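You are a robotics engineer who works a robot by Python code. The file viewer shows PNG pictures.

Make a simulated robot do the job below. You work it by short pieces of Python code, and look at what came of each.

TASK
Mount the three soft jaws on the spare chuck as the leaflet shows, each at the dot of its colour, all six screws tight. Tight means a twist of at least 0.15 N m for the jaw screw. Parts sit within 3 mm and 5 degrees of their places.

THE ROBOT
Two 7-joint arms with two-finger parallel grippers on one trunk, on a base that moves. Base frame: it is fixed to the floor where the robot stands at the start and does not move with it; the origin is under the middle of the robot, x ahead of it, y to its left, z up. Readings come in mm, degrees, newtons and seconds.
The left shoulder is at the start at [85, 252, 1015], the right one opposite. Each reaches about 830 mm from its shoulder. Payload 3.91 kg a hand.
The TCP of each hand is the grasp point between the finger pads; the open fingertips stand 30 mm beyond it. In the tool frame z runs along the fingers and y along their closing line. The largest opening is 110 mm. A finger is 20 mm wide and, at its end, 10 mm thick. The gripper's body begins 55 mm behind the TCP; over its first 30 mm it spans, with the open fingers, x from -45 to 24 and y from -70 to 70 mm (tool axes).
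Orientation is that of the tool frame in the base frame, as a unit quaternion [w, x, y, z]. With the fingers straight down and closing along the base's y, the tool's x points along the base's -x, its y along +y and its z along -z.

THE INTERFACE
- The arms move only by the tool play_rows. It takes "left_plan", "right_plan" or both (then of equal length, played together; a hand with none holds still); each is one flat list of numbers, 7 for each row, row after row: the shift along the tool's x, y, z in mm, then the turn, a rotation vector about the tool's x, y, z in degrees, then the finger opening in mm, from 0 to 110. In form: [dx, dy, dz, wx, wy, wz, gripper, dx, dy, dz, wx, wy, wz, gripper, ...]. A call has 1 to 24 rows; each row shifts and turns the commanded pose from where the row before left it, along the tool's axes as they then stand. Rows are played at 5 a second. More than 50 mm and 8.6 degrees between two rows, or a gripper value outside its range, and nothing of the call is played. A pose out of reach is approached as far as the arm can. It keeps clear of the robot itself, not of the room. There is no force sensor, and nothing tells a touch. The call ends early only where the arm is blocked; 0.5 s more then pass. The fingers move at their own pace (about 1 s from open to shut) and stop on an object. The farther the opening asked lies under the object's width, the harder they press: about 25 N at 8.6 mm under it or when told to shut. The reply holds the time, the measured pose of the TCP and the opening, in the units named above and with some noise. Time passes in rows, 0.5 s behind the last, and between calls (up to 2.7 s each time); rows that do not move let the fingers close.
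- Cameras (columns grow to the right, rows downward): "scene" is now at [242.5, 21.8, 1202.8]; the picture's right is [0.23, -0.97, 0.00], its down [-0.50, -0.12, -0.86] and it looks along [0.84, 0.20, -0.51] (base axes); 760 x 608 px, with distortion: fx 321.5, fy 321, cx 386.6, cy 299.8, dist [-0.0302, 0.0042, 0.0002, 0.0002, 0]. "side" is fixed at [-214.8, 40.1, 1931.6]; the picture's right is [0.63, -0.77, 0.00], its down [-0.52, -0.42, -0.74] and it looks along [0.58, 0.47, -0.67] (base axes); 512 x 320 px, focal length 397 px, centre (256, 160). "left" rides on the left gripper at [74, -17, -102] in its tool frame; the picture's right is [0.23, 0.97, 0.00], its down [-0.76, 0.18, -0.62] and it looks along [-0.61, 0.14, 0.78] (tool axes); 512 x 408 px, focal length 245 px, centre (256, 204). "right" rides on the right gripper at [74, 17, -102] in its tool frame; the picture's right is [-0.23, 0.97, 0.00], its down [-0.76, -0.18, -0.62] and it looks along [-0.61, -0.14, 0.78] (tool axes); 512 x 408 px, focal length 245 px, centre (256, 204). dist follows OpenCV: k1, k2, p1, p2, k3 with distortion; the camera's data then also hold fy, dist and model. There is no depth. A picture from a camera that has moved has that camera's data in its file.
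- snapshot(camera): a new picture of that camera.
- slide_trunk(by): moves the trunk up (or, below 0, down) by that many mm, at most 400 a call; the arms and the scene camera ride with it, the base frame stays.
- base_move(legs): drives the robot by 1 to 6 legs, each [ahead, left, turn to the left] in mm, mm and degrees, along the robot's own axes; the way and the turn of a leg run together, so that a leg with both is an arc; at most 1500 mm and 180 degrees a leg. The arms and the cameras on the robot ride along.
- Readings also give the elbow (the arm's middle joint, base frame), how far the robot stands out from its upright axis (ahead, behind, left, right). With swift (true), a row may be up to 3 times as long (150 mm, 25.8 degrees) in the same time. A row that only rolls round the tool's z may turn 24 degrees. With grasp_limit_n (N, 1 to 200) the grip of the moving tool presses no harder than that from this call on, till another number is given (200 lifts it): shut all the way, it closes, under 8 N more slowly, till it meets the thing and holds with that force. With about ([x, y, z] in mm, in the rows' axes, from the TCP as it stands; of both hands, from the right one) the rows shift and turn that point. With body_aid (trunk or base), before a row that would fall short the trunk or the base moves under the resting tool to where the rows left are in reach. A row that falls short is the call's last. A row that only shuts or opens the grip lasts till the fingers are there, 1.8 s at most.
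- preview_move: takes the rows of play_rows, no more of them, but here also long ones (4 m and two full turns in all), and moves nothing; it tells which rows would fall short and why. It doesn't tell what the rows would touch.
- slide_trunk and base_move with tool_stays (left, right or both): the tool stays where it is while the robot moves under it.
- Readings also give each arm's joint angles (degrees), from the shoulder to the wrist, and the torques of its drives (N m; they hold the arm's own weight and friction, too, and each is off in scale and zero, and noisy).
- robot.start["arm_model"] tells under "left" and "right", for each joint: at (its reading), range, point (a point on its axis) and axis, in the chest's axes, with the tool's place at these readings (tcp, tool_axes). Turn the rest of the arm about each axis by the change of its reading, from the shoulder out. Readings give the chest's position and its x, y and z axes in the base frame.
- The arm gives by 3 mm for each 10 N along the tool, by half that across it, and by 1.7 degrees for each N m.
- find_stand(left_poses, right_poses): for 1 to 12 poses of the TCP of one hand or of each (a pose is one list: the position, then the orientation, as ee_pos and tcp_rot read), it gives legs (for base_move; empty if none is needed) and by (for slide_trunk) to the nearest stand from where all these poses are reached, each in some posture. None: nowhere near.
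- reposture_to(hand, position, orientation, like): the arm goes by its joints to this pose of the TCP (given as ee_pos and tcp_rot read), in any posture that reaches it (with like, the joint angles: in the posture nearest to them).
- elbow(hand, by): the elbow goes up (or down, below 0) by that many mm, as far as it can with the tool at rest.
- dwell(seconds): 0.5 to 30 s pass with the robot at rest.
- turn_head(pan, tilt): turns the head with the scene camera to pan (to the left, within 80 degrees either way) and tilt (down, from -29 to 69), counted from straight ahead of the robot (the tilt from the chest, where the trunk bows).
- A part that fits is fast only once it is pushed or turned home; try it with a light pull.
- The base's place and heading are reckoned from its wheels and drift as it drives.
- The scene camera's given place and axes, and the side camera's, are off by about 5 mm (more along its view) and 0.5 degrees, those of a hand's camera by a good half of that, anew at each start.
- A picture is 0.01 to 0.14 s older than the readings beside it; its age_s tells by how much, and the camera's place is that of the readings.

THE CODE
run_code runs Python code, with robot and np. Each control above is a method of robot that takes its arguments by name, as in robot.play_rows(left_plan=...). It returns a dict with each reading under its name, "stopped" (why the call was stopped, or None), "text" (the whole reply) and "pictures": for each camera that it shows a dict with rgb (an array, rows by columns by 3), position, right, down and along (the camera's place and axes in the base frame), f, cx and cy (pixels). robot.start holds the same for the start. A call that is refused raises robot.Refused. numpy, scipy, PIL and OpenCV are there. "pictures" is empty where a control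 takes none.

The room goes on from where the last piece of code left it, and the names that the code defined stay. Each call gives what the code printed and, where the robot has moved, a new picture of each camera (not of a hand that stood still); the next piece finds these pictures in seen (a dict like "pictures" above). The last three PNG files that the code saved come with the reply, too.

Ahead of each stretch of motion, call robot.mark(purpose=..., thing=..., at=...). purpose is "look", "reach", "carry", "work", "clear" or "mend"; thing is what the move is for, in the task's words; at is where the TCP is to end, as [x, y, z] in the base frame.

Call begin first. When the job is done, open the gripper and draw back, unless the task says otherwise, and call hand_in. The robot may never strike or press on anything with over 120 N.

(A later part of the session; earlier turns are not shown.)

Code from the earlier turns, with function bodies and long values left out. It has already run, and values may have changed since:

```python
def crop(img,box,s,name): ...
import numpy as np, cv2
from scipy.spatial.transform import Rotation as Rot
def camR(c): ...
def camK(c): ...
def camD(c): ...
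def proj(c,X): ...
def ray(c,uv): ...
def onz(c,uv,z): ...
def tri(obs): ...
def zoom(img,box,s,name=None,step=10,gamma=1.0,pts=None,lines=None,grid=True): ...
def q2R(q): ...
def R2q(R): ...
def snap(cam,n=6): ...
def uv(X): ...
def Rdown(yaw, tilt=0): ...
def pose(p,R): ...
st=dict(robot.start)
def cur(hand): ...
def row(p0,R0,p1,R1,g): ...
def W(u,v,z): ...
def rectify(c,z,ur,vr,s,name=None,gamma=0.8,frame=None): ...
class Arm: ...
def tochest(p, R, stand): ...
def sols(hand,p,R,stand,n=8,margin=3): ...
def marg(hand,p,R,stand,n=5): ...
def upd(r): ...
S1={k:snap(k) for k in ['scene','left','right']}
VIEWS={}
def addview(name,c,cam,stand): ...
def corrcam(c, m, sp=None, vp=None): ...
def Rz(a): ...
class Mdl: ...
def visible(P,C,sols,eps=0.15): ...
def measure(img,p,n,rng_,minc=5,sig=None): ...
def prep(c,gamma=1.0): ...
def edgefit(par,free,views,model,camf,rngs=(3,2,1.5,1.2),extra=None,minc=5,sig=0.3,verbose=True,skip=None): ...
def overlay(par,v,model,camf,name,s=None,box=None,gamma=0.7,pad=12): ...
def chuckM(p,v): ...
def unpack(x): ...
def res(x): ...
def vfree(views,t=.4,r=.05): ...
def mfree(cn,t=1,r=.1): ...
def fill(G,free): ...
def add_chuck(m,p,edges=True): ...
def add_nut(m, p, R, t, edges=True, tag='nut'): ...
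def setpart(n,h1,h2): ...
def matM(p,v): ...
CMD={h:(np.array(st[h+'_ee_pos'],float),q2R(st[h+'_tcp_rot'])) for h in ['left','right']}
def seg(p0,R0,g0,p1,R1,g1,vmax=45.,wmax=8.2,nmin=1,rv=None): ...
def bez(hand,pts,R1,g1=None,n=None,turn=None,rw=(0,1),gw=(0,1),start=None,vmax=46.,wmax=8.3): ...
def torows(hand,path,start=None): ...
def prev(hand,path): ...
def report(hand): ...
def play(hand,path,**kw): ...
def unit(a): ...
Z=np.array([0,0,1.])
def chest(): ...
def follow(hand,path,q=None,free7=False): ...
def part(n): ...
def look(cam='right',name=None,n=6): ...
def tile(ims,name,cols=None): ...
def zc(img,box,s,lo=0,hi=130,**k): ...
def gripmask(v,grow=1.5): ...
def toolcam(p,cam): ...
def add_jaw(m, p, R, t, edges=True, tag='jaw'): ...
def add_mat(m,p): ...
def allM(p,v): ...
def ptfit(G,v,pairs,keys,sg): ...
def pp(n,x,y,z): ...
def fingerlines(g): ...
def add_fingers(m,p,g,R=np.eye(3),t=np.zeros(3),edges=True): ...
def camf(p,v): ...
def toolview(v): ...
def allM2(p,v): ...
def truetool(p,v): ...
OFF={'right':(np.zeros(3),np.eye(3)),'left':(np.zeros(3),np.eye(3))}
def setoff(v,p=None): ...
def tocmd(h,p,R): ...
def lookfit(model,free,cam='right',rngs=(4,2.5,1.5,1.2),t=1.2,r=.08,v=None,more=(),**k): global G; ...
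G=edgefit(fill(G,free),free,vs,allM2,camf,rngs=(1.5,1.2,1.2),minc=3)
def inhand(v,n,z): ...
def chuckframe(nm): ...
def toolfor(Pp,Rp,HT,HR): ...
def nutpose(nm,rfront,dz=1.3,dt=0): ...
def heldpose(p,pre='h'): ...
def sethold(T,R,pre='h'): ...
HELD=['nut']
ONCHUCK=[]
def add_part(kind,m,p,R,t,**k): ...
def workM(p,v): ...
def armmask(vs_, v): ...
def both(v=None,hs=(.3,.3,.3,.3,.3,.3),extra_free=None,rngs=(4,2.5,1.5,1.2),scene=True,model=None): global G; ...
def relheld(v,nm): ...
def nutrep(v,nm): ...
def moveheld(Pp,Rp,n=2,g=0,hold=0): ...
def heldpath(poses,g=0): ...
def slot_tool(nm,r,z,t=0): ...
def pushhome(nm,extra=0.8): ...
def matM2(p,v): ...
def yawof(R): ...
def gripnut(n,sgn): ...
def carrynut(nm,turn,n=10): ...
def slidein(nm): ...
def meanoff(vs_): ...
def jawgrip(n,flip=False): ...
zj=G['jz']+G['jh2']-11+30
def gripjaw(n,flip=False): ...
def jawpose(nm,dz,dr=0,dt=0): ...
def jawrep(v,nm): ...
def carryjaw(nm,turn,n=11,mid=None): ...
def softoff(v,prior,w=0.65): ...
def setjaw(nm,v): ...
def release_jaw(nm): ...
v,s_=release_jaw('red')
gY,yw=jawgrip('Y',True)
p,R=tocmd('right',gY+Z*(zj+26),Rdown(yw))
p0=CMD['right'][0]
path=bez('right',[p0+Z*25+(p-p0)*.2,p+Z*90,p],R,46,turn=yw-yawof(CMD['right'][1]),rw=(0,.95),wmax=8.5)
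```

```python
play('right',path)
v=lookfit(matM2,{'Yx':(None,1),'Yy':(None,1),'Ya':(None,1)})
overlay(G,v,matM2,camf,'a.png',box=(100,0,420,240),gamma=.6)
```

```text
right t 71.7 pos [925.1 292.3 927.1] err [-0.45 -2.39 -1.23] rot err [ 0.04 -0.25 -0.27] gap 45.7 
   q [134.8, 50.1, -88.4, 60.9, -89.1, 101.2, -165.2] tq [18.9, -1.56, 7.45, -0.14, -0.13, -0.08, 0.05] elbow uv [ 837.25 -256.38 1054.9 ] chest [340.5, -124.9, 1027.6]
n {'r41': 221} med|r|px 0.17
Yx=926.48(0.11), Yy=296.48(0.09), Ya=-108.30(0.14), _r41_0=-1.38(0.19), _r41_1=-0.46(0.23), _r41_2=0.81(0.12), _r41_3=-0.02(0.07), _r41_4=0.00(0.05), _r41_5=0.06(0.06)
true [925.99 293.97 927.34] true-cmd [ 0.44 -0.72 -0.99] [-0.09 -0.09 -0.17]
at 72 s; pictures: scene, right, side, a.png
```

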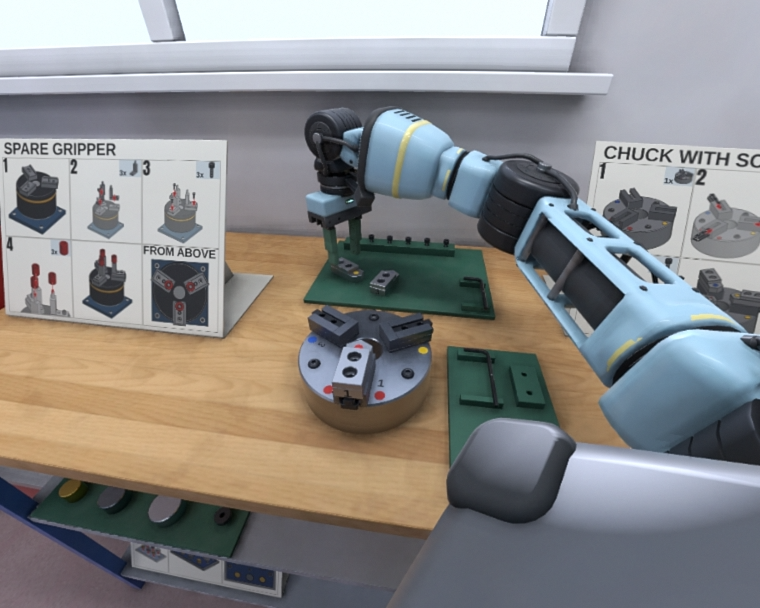

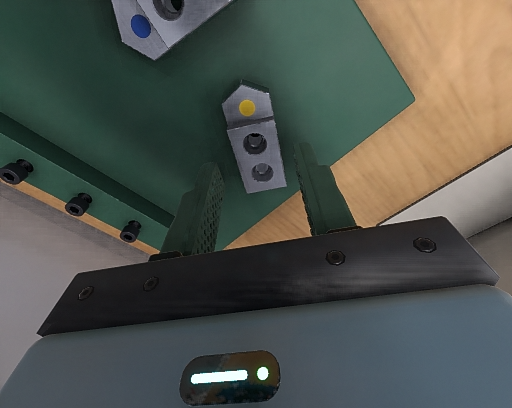

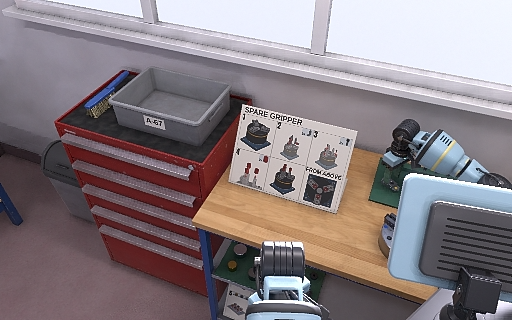

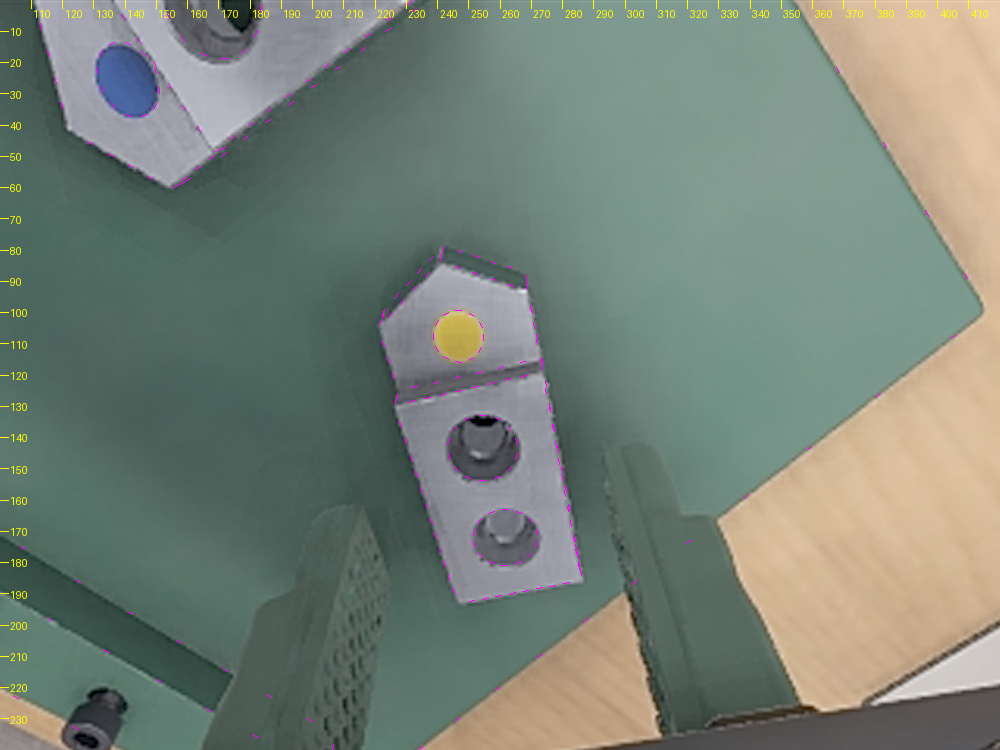

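```python
gripjaw('Y',True)
if 28.5<st['right_finger_gap']<31:
    path=carryjaw('yellow',-116); play('right',path)
    v,s_=both(hs=(.5,.3,.4,.4,.7,.3)); jawrep(v,'yellow')
    tile([overlay(G,v,workM,camf,None,box=(160,30,360,230),s=4.3),overlay(G,s_,workM,camf,None,box=(360,280,450,370),s=9.5)],'a.png')
```

```text
right t 73.1 pos [925.2 294.5 903.1] err [-0.39 -0.51  0.77] rot err [ 0.01 -0.29 -0.16] gap 29.8 
   q [132.2, 50.9, -88.5, 62.6, -89.5, 98.5, -164.4] tq [17.27, -2.59, 7.46, -0.37, 0.1, 0.1, -0.08] elbow uv [ 844.08 -260.08 1044.8 ] chest [340.6, -124.9, 1027.6]
n {'r42': 185} med|r|px 0.14
Yx=925.89(0.12), Yy=296.61(0.08), Ya=-108.22(0.18), _r42_0=1.04(0.17), _r42_1=-0.72(0.19), _r42_2=0.87(0.10), _r42_3=-0.04(0.06), _r42_4=-0.05(0.05), _r42_5=0.03(0.05)
true [925.14 294.84 901.74] true-cmd [-0.45 -0.18 -0.59] [-0.15 -0.18 -0.07]
in hand [-1.96 -0.03 40.64] [[ 1. -0.  0.]
 [-0. -1. -0.]
 [ 0.  0. -1.]]
19 every row is in reach
[(array([148.,  74., -86., 125., -69., 107.,  -6.]), np.float64(0.0))]
right t 77.2 pos [754.8  95.2 976.7] err [ 0.27 -1.44 -0.59] rot err [-0.07 -0.23  0.01] gap 29.8 
   q [148.6, 74.2, -86.8, 125.3, -68.9, 107.2, -5.7] tq [9.26, -4.55, 7.24, -3.09, -0.03, 0.03, -0.11] elbow uv [ 839.43 -398.53 1067.8 ] chest [341.3, -124.4, 1028.1]
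n {'r43': 311, 's44': 580} med|r|px 0.18
hx=-1.94(0.10), hy=0.00(0.11), hz=40.52(0.15), hrx=0.02(0.28), hry=-0.23(0.22), hrz=0.05(0.16)
true [754.2   96.48 976.52] true-cmd [-0.33 -0.17 -0.76] [ 0.12 -0.19  0.06]
jaw (r,t,z above master) [65.87  0.47  9.66] nut r,t 65.89 -0.55 rot [ 0.2  -0.28  0.01]
at 77 s; pictures: scene, right, side, a.png
```

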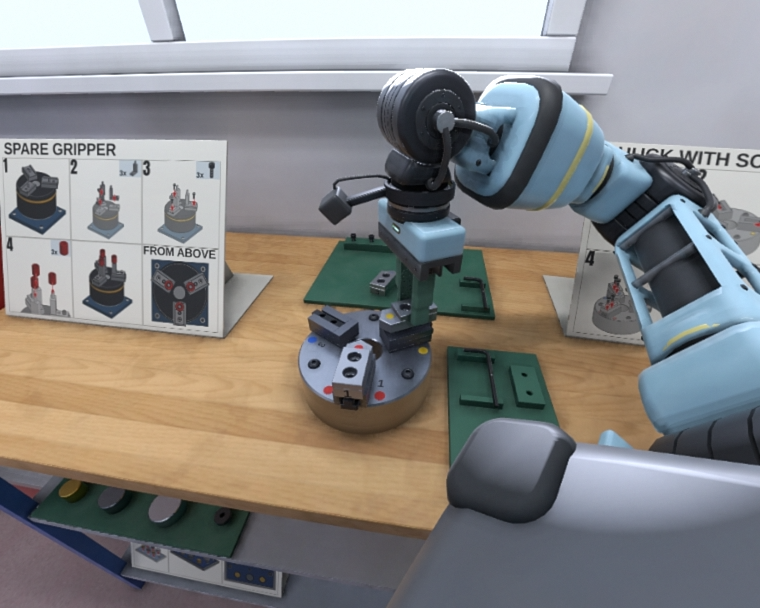

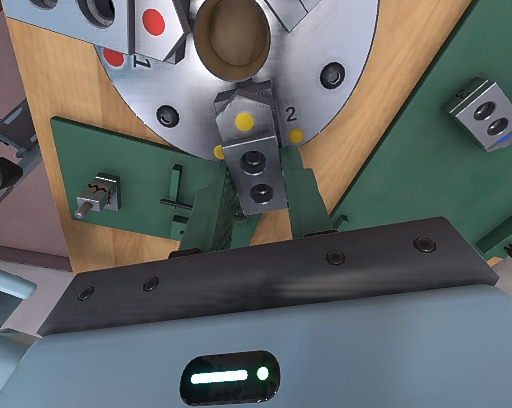

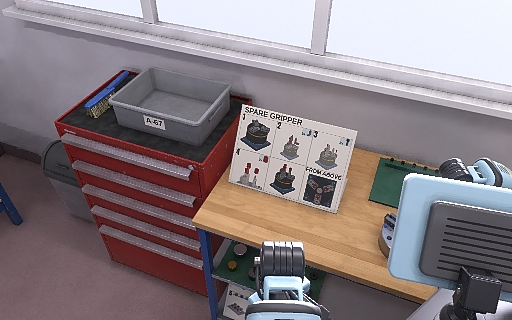

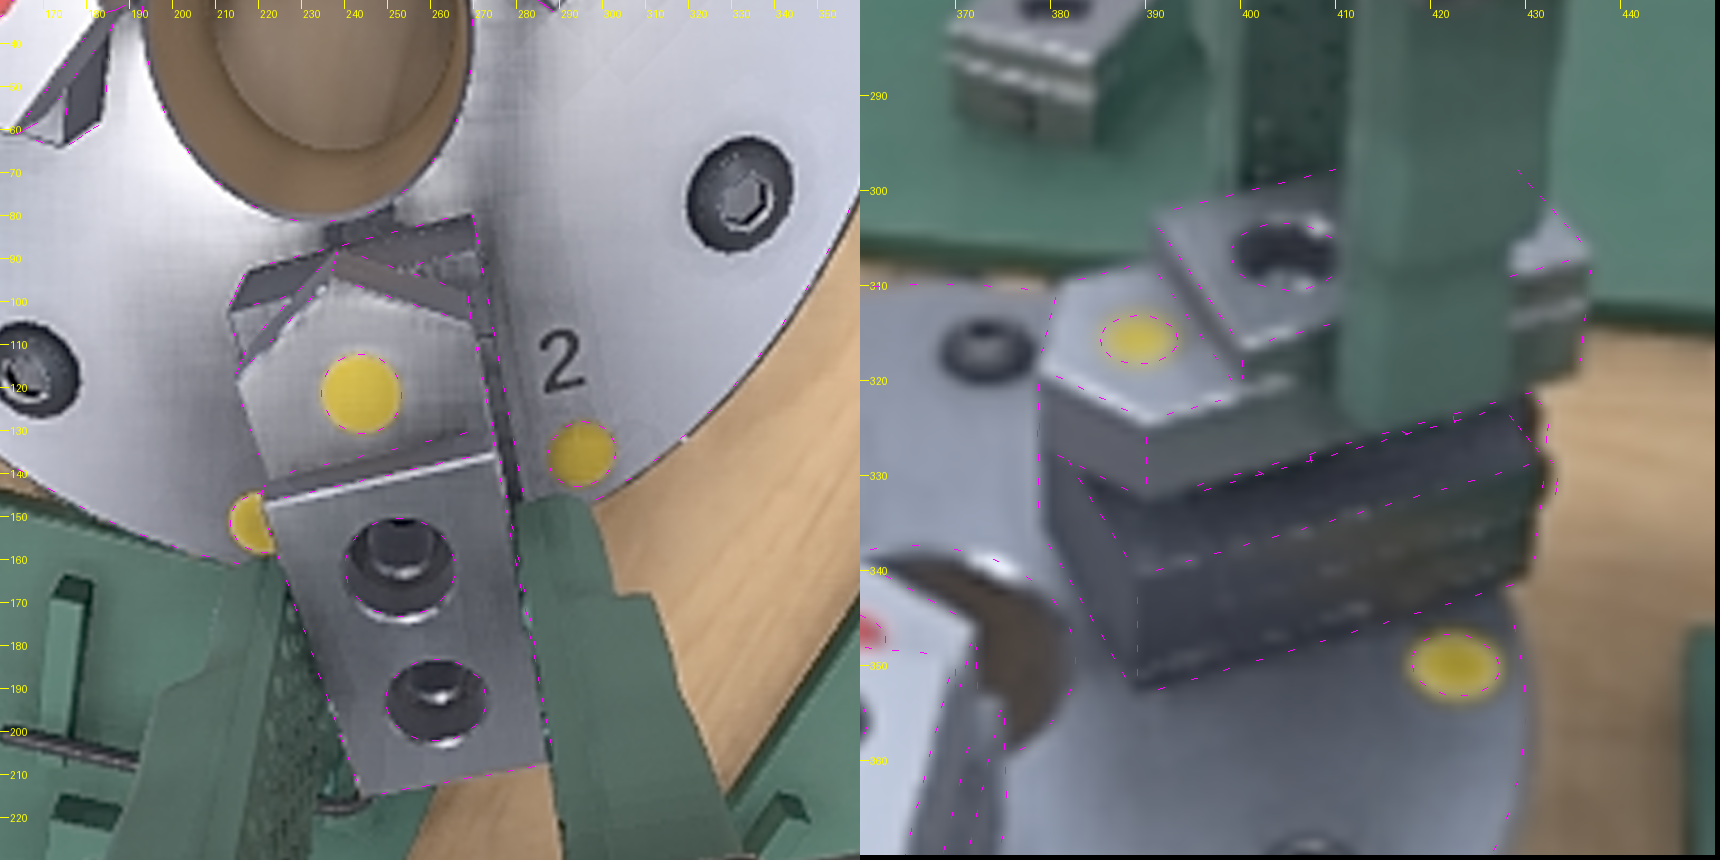

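```python
softoff(v,[-.5,-.4,-1.2],.8)
play('right',heldpath([jawpose('yellow',z_,dt=-.25) for z_ in (6,4,2.5,1.2,.2,-.4)]))
v,s_=both(hs=(.3,.2,.3,.3,.5,.3),rngs=(3,2,1.5,1.2)); jawrep(v,'yellow')
tile([overlay(G,v,workM,camf,None,box=(160,30,360,230),s=4.3),overlay(G,s_,workM,camf,None,box=(360,280,450,370),s=9.5)],'a.png')
```

```text
true [754.2   96.48 976.52] true-cmd [-0.33 -0.17 -0.76] [ 0.12 -0.19  0.06]
right t 78.5 pos [753.2  96.  968.1] err [-1.11 -0.12  0.78] rot err [ 0.05 -0.2  -0.01] gap 29.8 
   q [147.5, 75.0, -87.0, 126.2, -69.9, 106.0, -5.9] tq [8.25, -5.15, 7.3, -2.84, -0.04, -0.09, -0.03] elbow uv [ 837.56 -405.17 1062.5 ] chest [341.1, -124.5, 1028.1]
n {'r45': 295, 's46': 563} med|r|px 0.17
hx=-1.97(0.10), hy=0.02(0.09), hz=40.53(0.14), hrx=-0.01(0.23), hry=-0.28(0.21), hrz=0.05(0.14)
true [753.89  95.89 967.59] true-cmd [-0.43 -0.22  0.26] [ 0.24 -0.24  0.05]
jaw (r,t,z above master) [65.86 -0.12  0.71] nut r,t 65.89 -0.55 rot [ 0.25 -0.03  0.01]
at 79 s; pictures: scene, right, side, a.png
```

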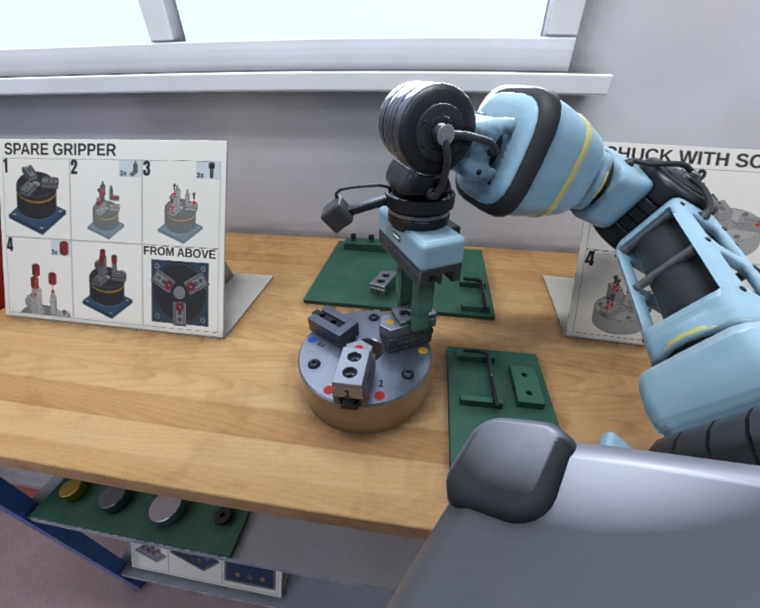

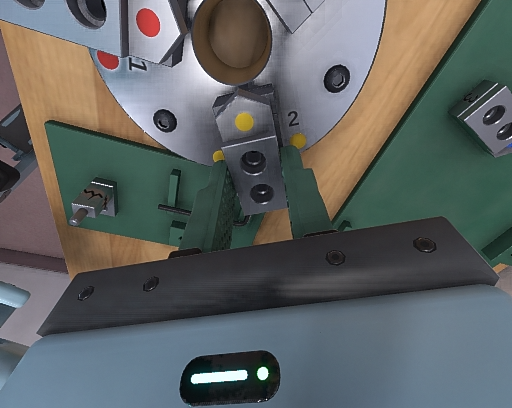

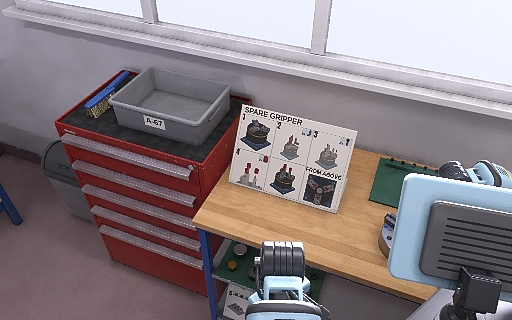

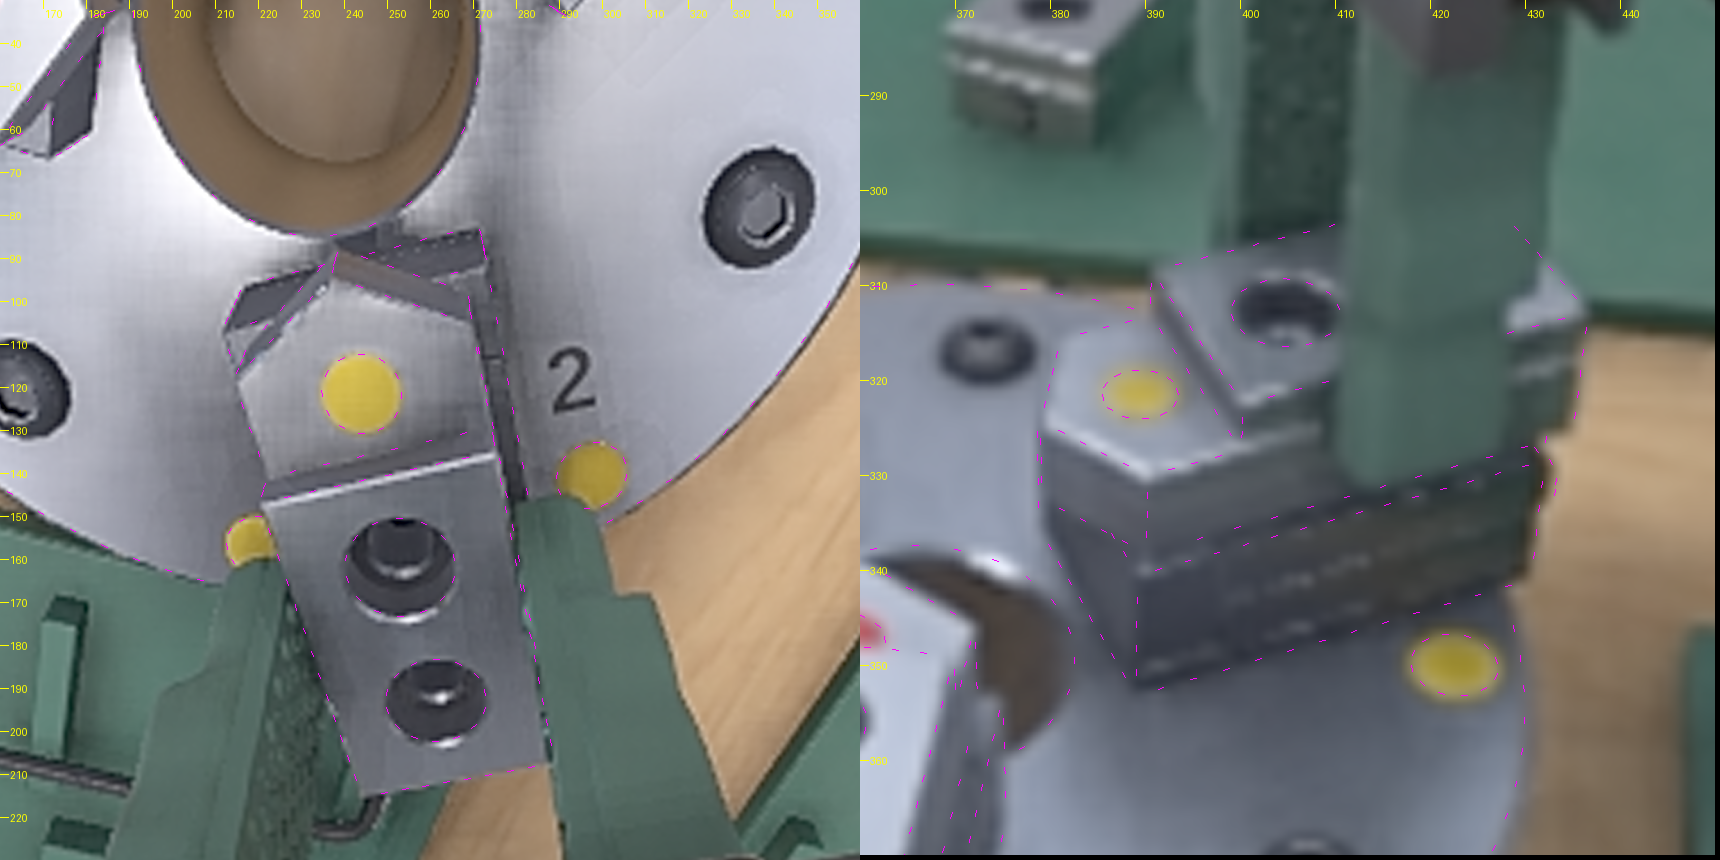

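```python
setjaw('yellow',v); v,s_=release_jaw('yellow')
overlay(G,v,workM,camf,'b.png',box=(160,30,360,230),s=4.5)
gL,yw=jawgrip('L')
robot.mark(purpose='reach',thing='blue soft jaw',at=[float(x) for x in gL+Z*zj])
OFF['right']=(np.array([0,0,-1.]),np.eye(3))
p,R=tocmd('right',gL+Z*(zj+26),Rdown(yw)); p0=CMD['right'][0]
path=bez('right',[p0+Z*15+(p-p0)*.3,p+Z*70,p],R,46,turn=yw-yawof(CMD['right'][1]),rw=(0,.95),wmax=8.5)
print(len(path),prev('right',path)); play('right',path)
v=lookfit(matM2,{'Lx':(None,1),'Ly':(None,1),'La':(None,1)})
overlay(G,v,matM2,camf,'a.png',box=(100,0,420,240),gamma=.6)
```

```text
right t 80.0 pos [752.8  95.5 994.6] err [-1.51 -0.62 -0.72] rot err [ 0.05 -0.2  -0.01] gap 45.8 
   q [149.5, 73.3, -84.5, 123.7, -66.9, 109.5, -5.3] tq [9.59, -5.48, 6.64, -2.59, -0.05, -0.14, 0.05] elbow uv [ 839.08 -397.59 1070.7 ] chest [341.2, -124.5, 1028.1]
n {'r47': 374, 's48': 576} med|r|px 0.18
jy_r=65.90(0.09), jy_t=0.02(0.08), jy_z=22.42(0.16), jy_a=0.18(0.15)
true [754.04  95.65 994.96] true-cmd [-0.27 -0.47 -0.37] [ 0.24 -0.1   0.1 ]
6 every row is in reach
right t 81.7 pos [911.  202.3 928.5] err [ 0.09 -1.84  0.17] rot err [-0.   -0.11  0.08] gap 45.8 
   q [135.9, 67.4, -87.9, 87.8, -86.3, 102.6, -81.8] tq [14.53, -2.56, 8.54, -0.01, -0.04, -0.1, -0.02] elbow uv [ 847.71 -355.71 1050.4 ] chest [341.8, -124.6, 1028.8]
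n {'r49': 165} med|r|px 0.20
Lx=909.31(0.18), Ly=203.86(0.25), La=-1.91(0.16), _r49_0=0.66(0.38), _r49_1=-0.52(0.34), _r49_2=0.62(0.17), _r49_3=-0.04(0.07), _r49_4=0.02(0.06), _r49_5=-0.00(0.06)
true [911.55 203.2  927.58] true-cmd [ 0.65 -0.95 -0.75] [-0.02  0.01  0.11]
at 82 s; pictures: scene, right, side, b.png, a.png
```

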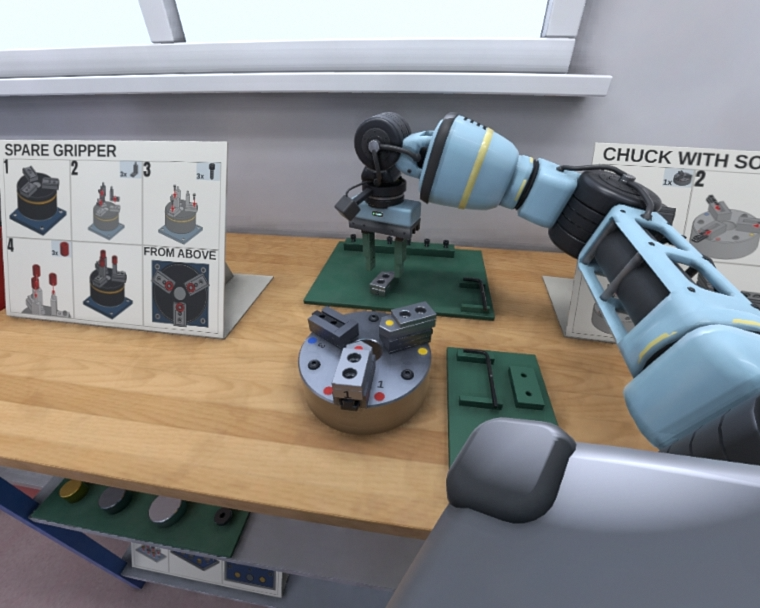

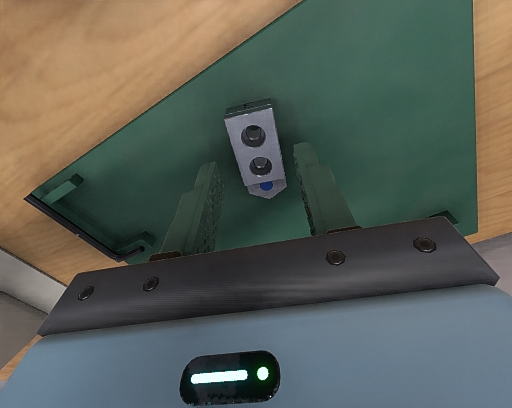

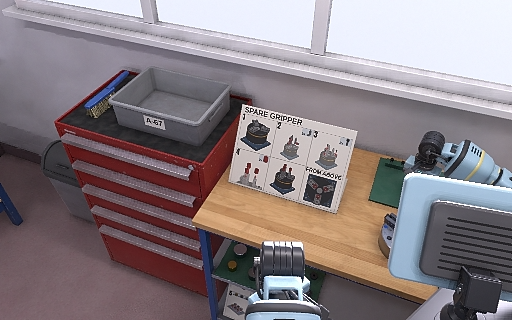

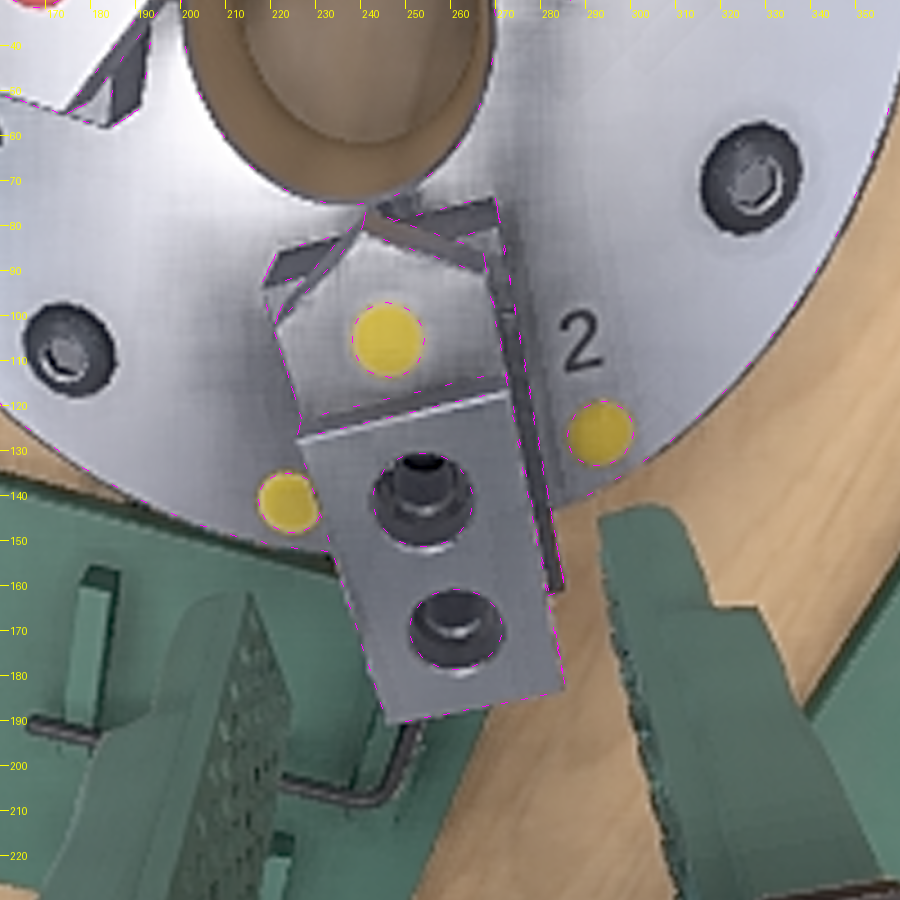

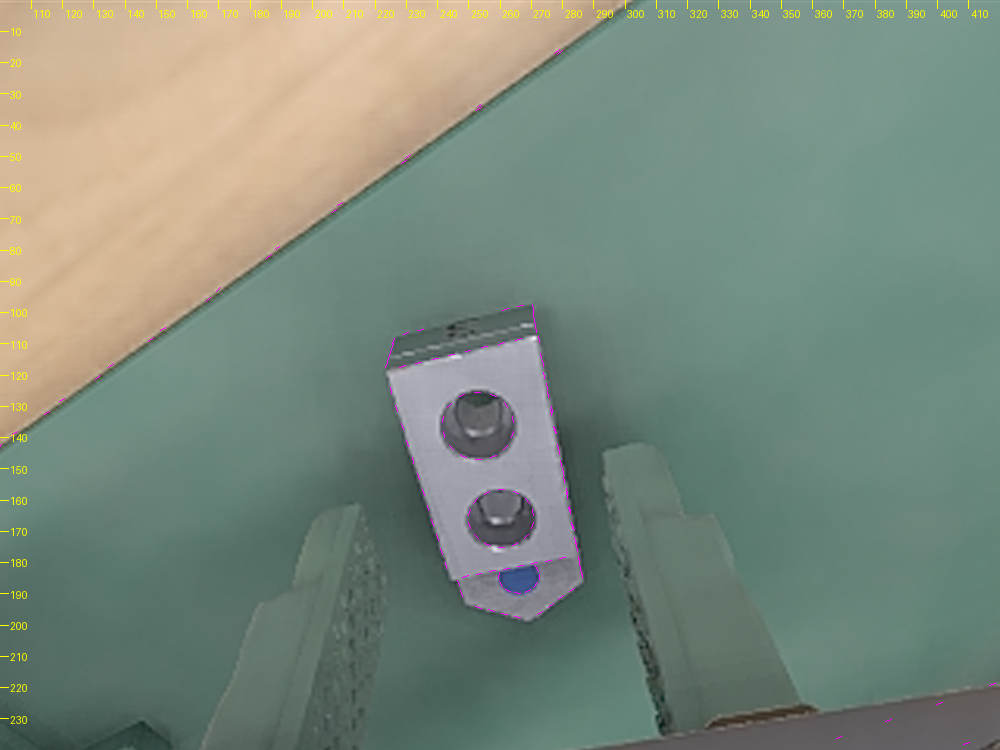

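```python
gripjaw('L')
if 28.5<st['right_finger_gap']<31:
    path=carryjaw('blue',-102); play('right',path)
    v,s_=both(hs=(.5,.3,.4,.4,.7,.3)); jawrep(v,'blue')
    tile([overlay(G,v,workM,camf,None,box=(160,50,360,240),s=4.4),overlay(G,s_,workM,camf,None,box=(285,270,375,360),s=9.5)],'a.png')
```

```text
right t 83.1 pos [911.5 203.5 902.5] err [ 0.58 -0.86  0.31] rot err [ 0.1  -0.23 -0.11] gap 29.7 
   q [135.8, 68.2, -91.8, 89.1, -86.2, 98.4, -81.5] tq [13.03, -2.5, 8.17, -0.57, -0.01, 0.08, -0.07] elbow uv [ 847.99 -359.65 1044.3 ] chest [343.4, -125.3, 1028.0]
n {'r50': 130} med|r|px 0.20
Lx=909.10(0.16), Ly=203.92(0.26), La=-1.96(0.18), _r50_0=0.25(0.36), _r50_1=-0.91(0.30), _r50_2=1.33(0.11), _r50_3=-0.04(0.07), _r50_4=-0.02(0.06), _r50_5=0.01(0.05)
true [911.43 203.75 901.42] true-cmd [ 0.51 -0.62 -0.77] [ 0.09 -0.04 -0.03]
in hand [ 2.36  0.02 40.32] [[-1.  0. -0.]
 [ 0.  1.  0.]
 [ 0.  0. -1.]]
17 every row is in reach
[(array([147.,  56., -92., 108., -73., 102.,  54.]), np.float64(0.0))]
right t 86.9 pos [723.5 201.6 975.5] err [-0.59 -1.09 -1.46] rot err [ 0.04 -0.07  0.44] gap 29.7 
   q [148.7, 56.1, -93.2, 108.3, -72.2, 101.5, 53.1] tq [14.05, -3.08, 8.74, -3.02, -0.02, -0.09, -0.12] elbow uv [ 842.08 -298.62 1094.9 ] chest [342.6, -123.7, 1025.0]
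n {'r51': 225, 's52': 628} med|r|px 0.17
hx=2.49(0.13), hy=0.02(0.09), hz=40.34(0.18), hrx=0.12(0.28), hry=0.11(0.20), hrz=0.06(0.14)
true [723.53 202.51 975.34] true-cmd [-0.56 -0.18 -1.63] [ 0.04 -0.1   0.35]
jaw (r,t,z above master) [66.16  0.07  8.66] nut r,t 65.79 -0.58 rot [ 0.03 -0.17  0.29]
at 87 s; pictures: scene, right, side, a.png
```

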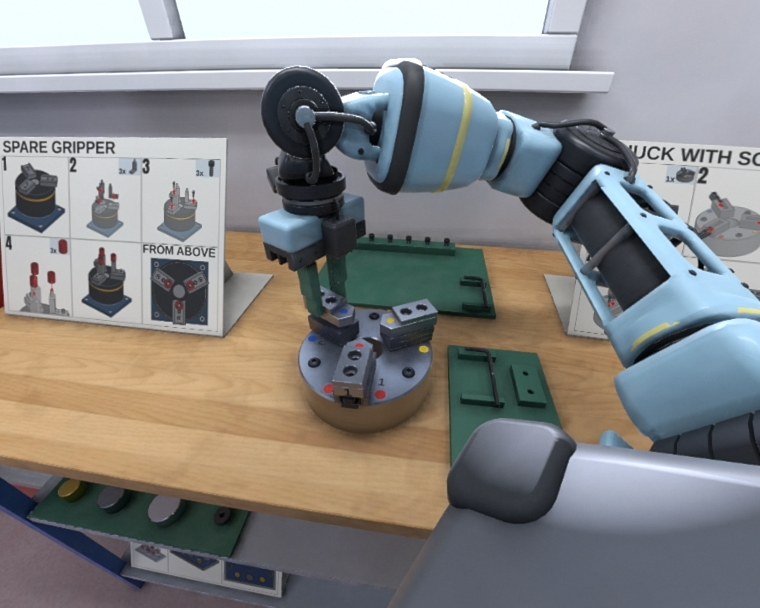

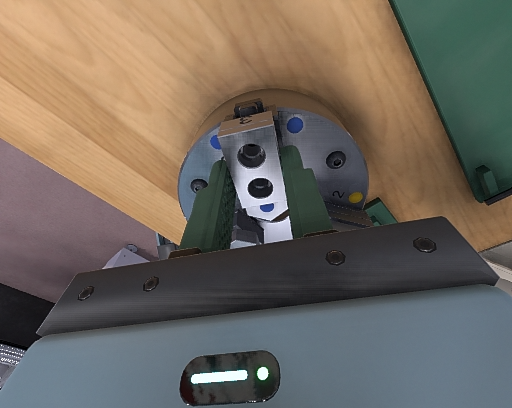

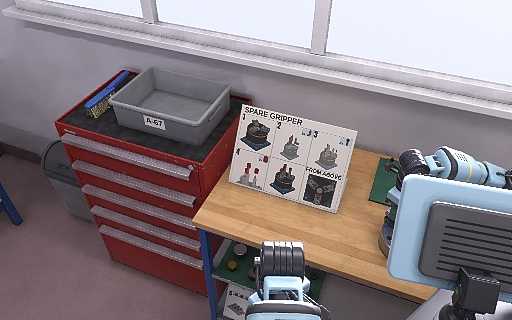

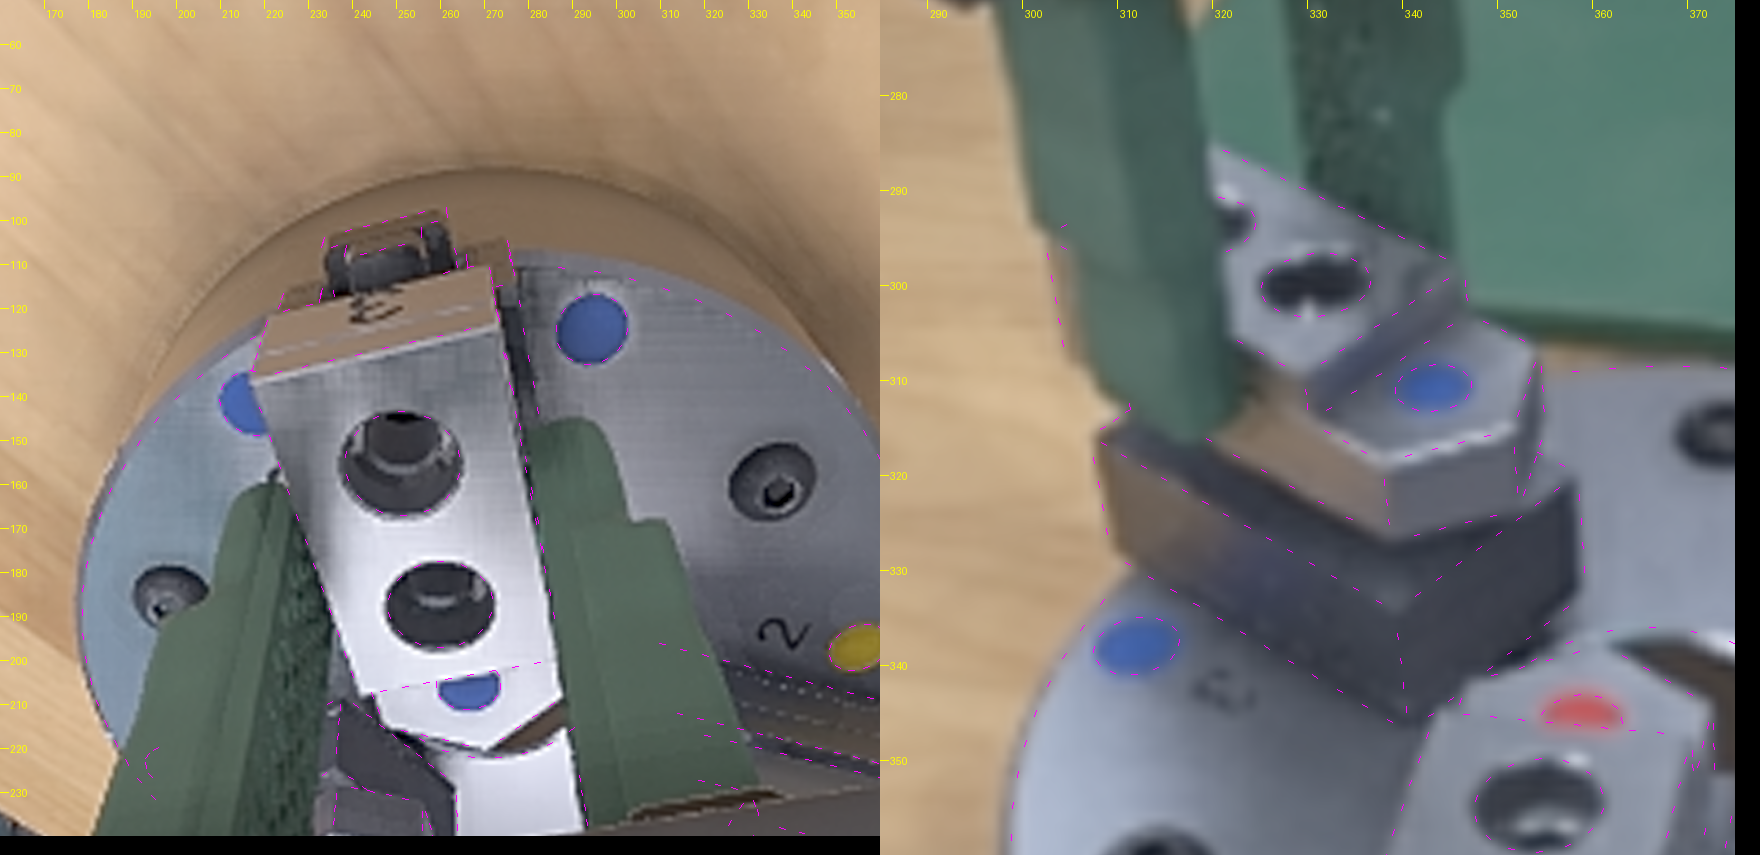

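```python
softoff(v,[-.5,-.4,-1.2],.8)
play('right',heldpath([jawpose('blue',z_,dt=-.25) for z_ in (6,4,2.5,1.2,.2,-.5)]))
v,s_=both(hs=(.3,.2,.3,.3,.5,.3),rngs=(3,2,1.5,1.2)); jawrep(v,'blue')
tile([overlay(G,v,workM,camf,None,box=(160,50,360,240),s=4.4),overlay(G,s_,workM,camf,None,box=(285,270,375,360),s=9.5)],'a.png')
```

```text
true [723.53 202.51 975.34] true-cmd [-0.56 -0.18 -1.63] [ 0.04 -0.1   0.35]
right t 88.1 pos [723.6 201.2 968.1] err [-0.69 -1.23  0.37] rot err [ 0.13  0.06 -0.02] gap 29.7 
   q [147.8, 56.5, -93.4, 109.0, -72.9, 100.7, 53.7] tq [13.16, -3.08, 8.2, -1.94, 0.09, 0.19, -0.09] elbow uv [ 839.03 -302.93 1096.4 ] chest [342.5, -123.8, 1025.0]
n {'r53': 211, 's54': 618} med|r|px 0.17
hx=2.47(0.12), hy=0.02(0.08), hz=40.34(0.16), hrx=0.24(0.23), hry=0.06(0.18), hrz=0.07(0.14)
true [723.56 202.28 967.18] true-cmd [-0.73 -0.14 -0.54] [ 0.19 -0.03 -0.01]
jaw (r,t,z above master) [65.92 -0.01  0.5 ] nut r,t 65.79 -0.58 rot [ 0.18 -0.11 -0.19]
at 88 s; pictures: scene, right, side, a.png
```

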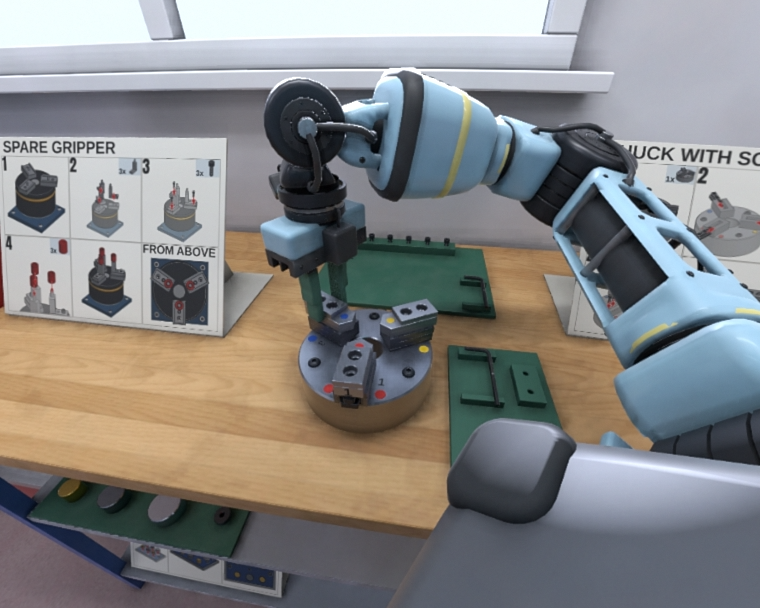

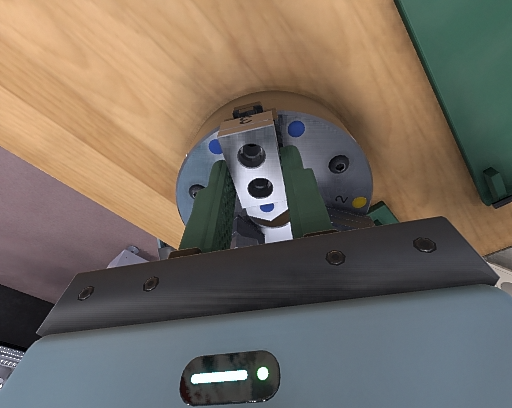

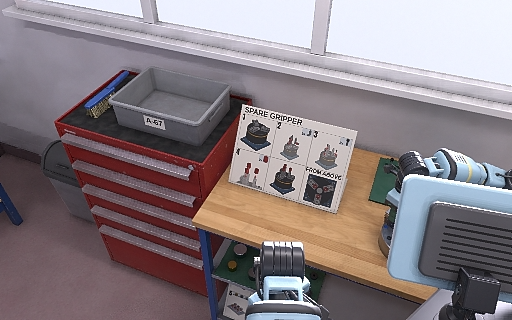

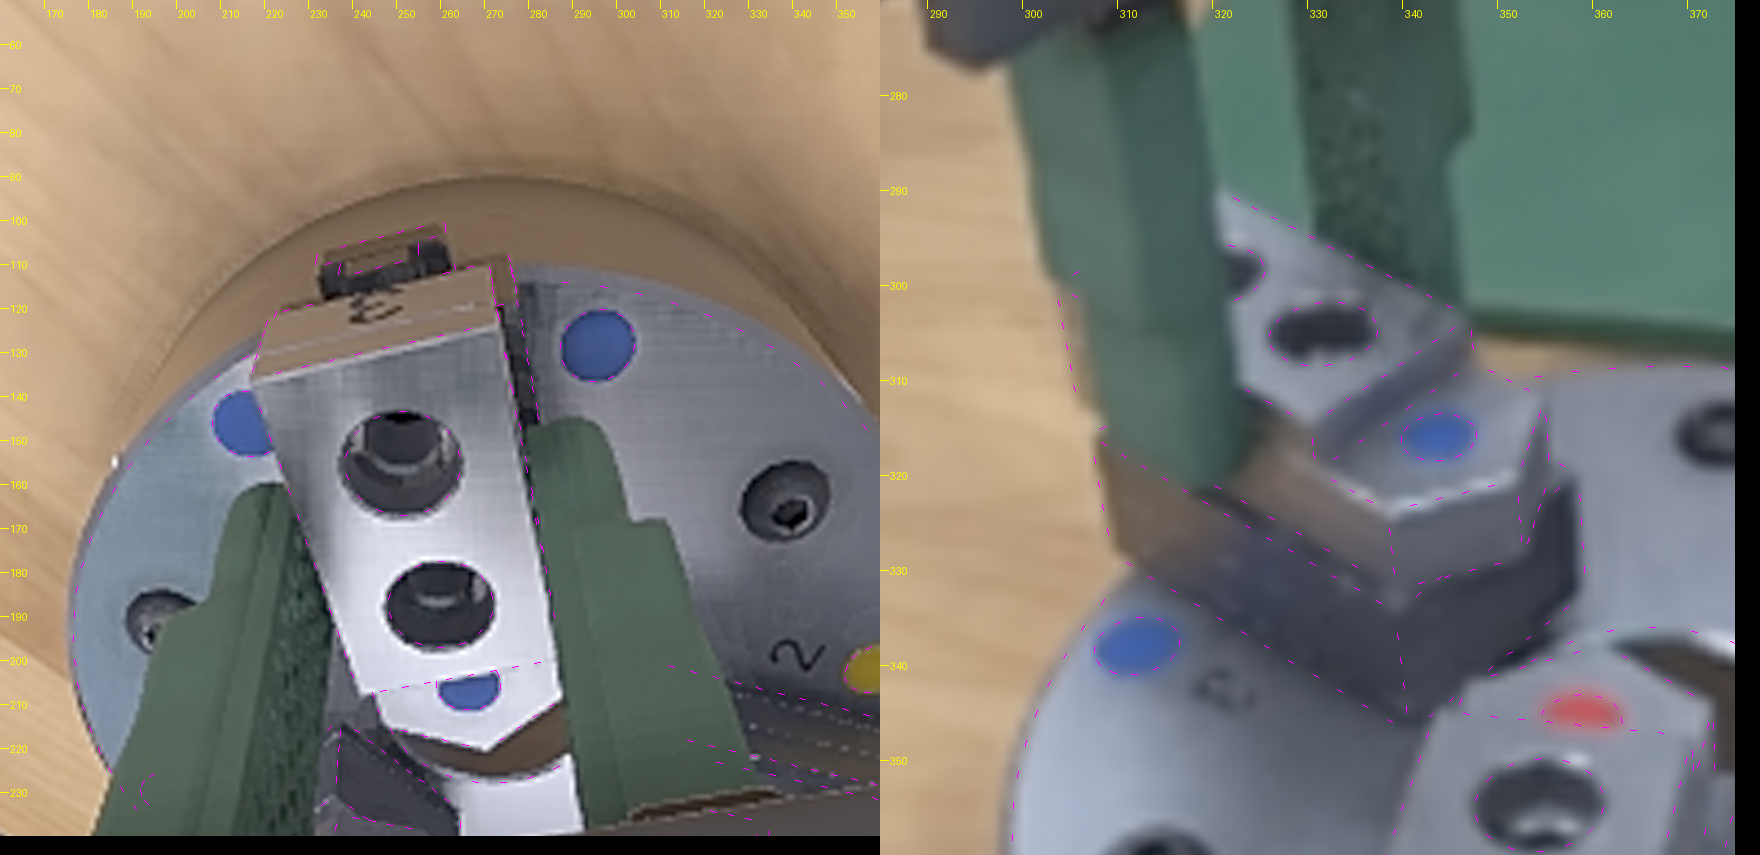

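```python
setjaw('blue',v); v,s_=release_jaw('blue')
tile([zc(VIEWS['r18']['c']['rgb'],(285,40,400,225),5,hi=150),zc(VIEWS['r34']['c']['rgb'],(390,0,512,165),5.6,hi=150),zc(VIEWS['r41']['c']['rgb'],(0,150,150,250),4.6,hi=150)],'a.png')
zc(S1['scene']['rgb'],(460,290,500,318),25,hi=230,name='b.png')
for vv,u_ in [('r18',[(313.3,74.5),(353.5,154),(380.5,206.7)]),('r17',[(301,64.8),(337.5,135),(365,185.3)]),('r33',[(440,24),(397.5,115),(367,177)]),('r34',[(487,31),(425.5,135),(385,203)])]:
    c=camf(G,vv)
    for z in (886,889,892): print(vv,z,onz(c,u_,z)[:,:2].round(1).tolist())
```

```text
right t 89.6 pos [723.7 200.8 995.8] err [-0.59 -1.63  0.07] rot err [ 0.13  0.06 -0.02] gap 45.8 
   q [149.9, 55.3, -91.6, 106.5, -70.7, 104.0, 53.3] tq [13.38, -3.75, 8.15, -2.51, 0.01, -0.11, -0.01] elbow uv [ 834.63 -298.07 1101.7 ] chest [342.4, -123.8, 1025.0]
n {'r55': 358, 's56': 638} med|r|px 0.18
jb_r=65.80(0.10), jb_t=0.17(0.09), jb_z=22.60(0.13), jb_a=-0.31(0.16)
true [724.23 201.97 995.6 ] true-cmd [-0.06 -0.46 -0.13] [0.17 0.02 0.01]
r18 886 [[1052.3, 297.1], [1063.8, 254.6], [1074.9, 214.1]]
r18 889 [[1051.9, 297.8], [1063.1, 256.4], [1073.9, 217.1]]
r18 892 [[1051.5, 298.6], [1062.4, 258.3], [1072.9, 220.0]]
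r17 886 [[1053.3, 297.6], [1064.2, 255.1], [1075.8, 213.1]]
r17 889 [[1053.0, 298.2], [1063.7, 256.7], [1075.0, 215.6]]
r17 892 [[1052.7, 298.8], [1063.2, 258.2], [1074.3, 218.1]]
r33 886 [[1076.4, 218.6], [1088.8, 176.6], [1100.2, 134.5]]
r33 889 [[1074.6, 218.0], [1086.8, 176.9], [1098.0, 135.6]]
r33 892 [[1072.9, 217.4], [1084.9, 177.1], [1095.8, 136.8]]
r34 886 [[1078.6, 218.1], [1089.9, 176.5], [1101.3, 133.9]]
r34 889 [[1076.5, 217.4], [1087.5, 176.8], [1098.5, 135.4]]
r34 892 [[1074.3, 216.7], [1085.0, 177.1], [1095.8, 136.8]]
at 90 s; pictures: scene, right, side, b.png
```

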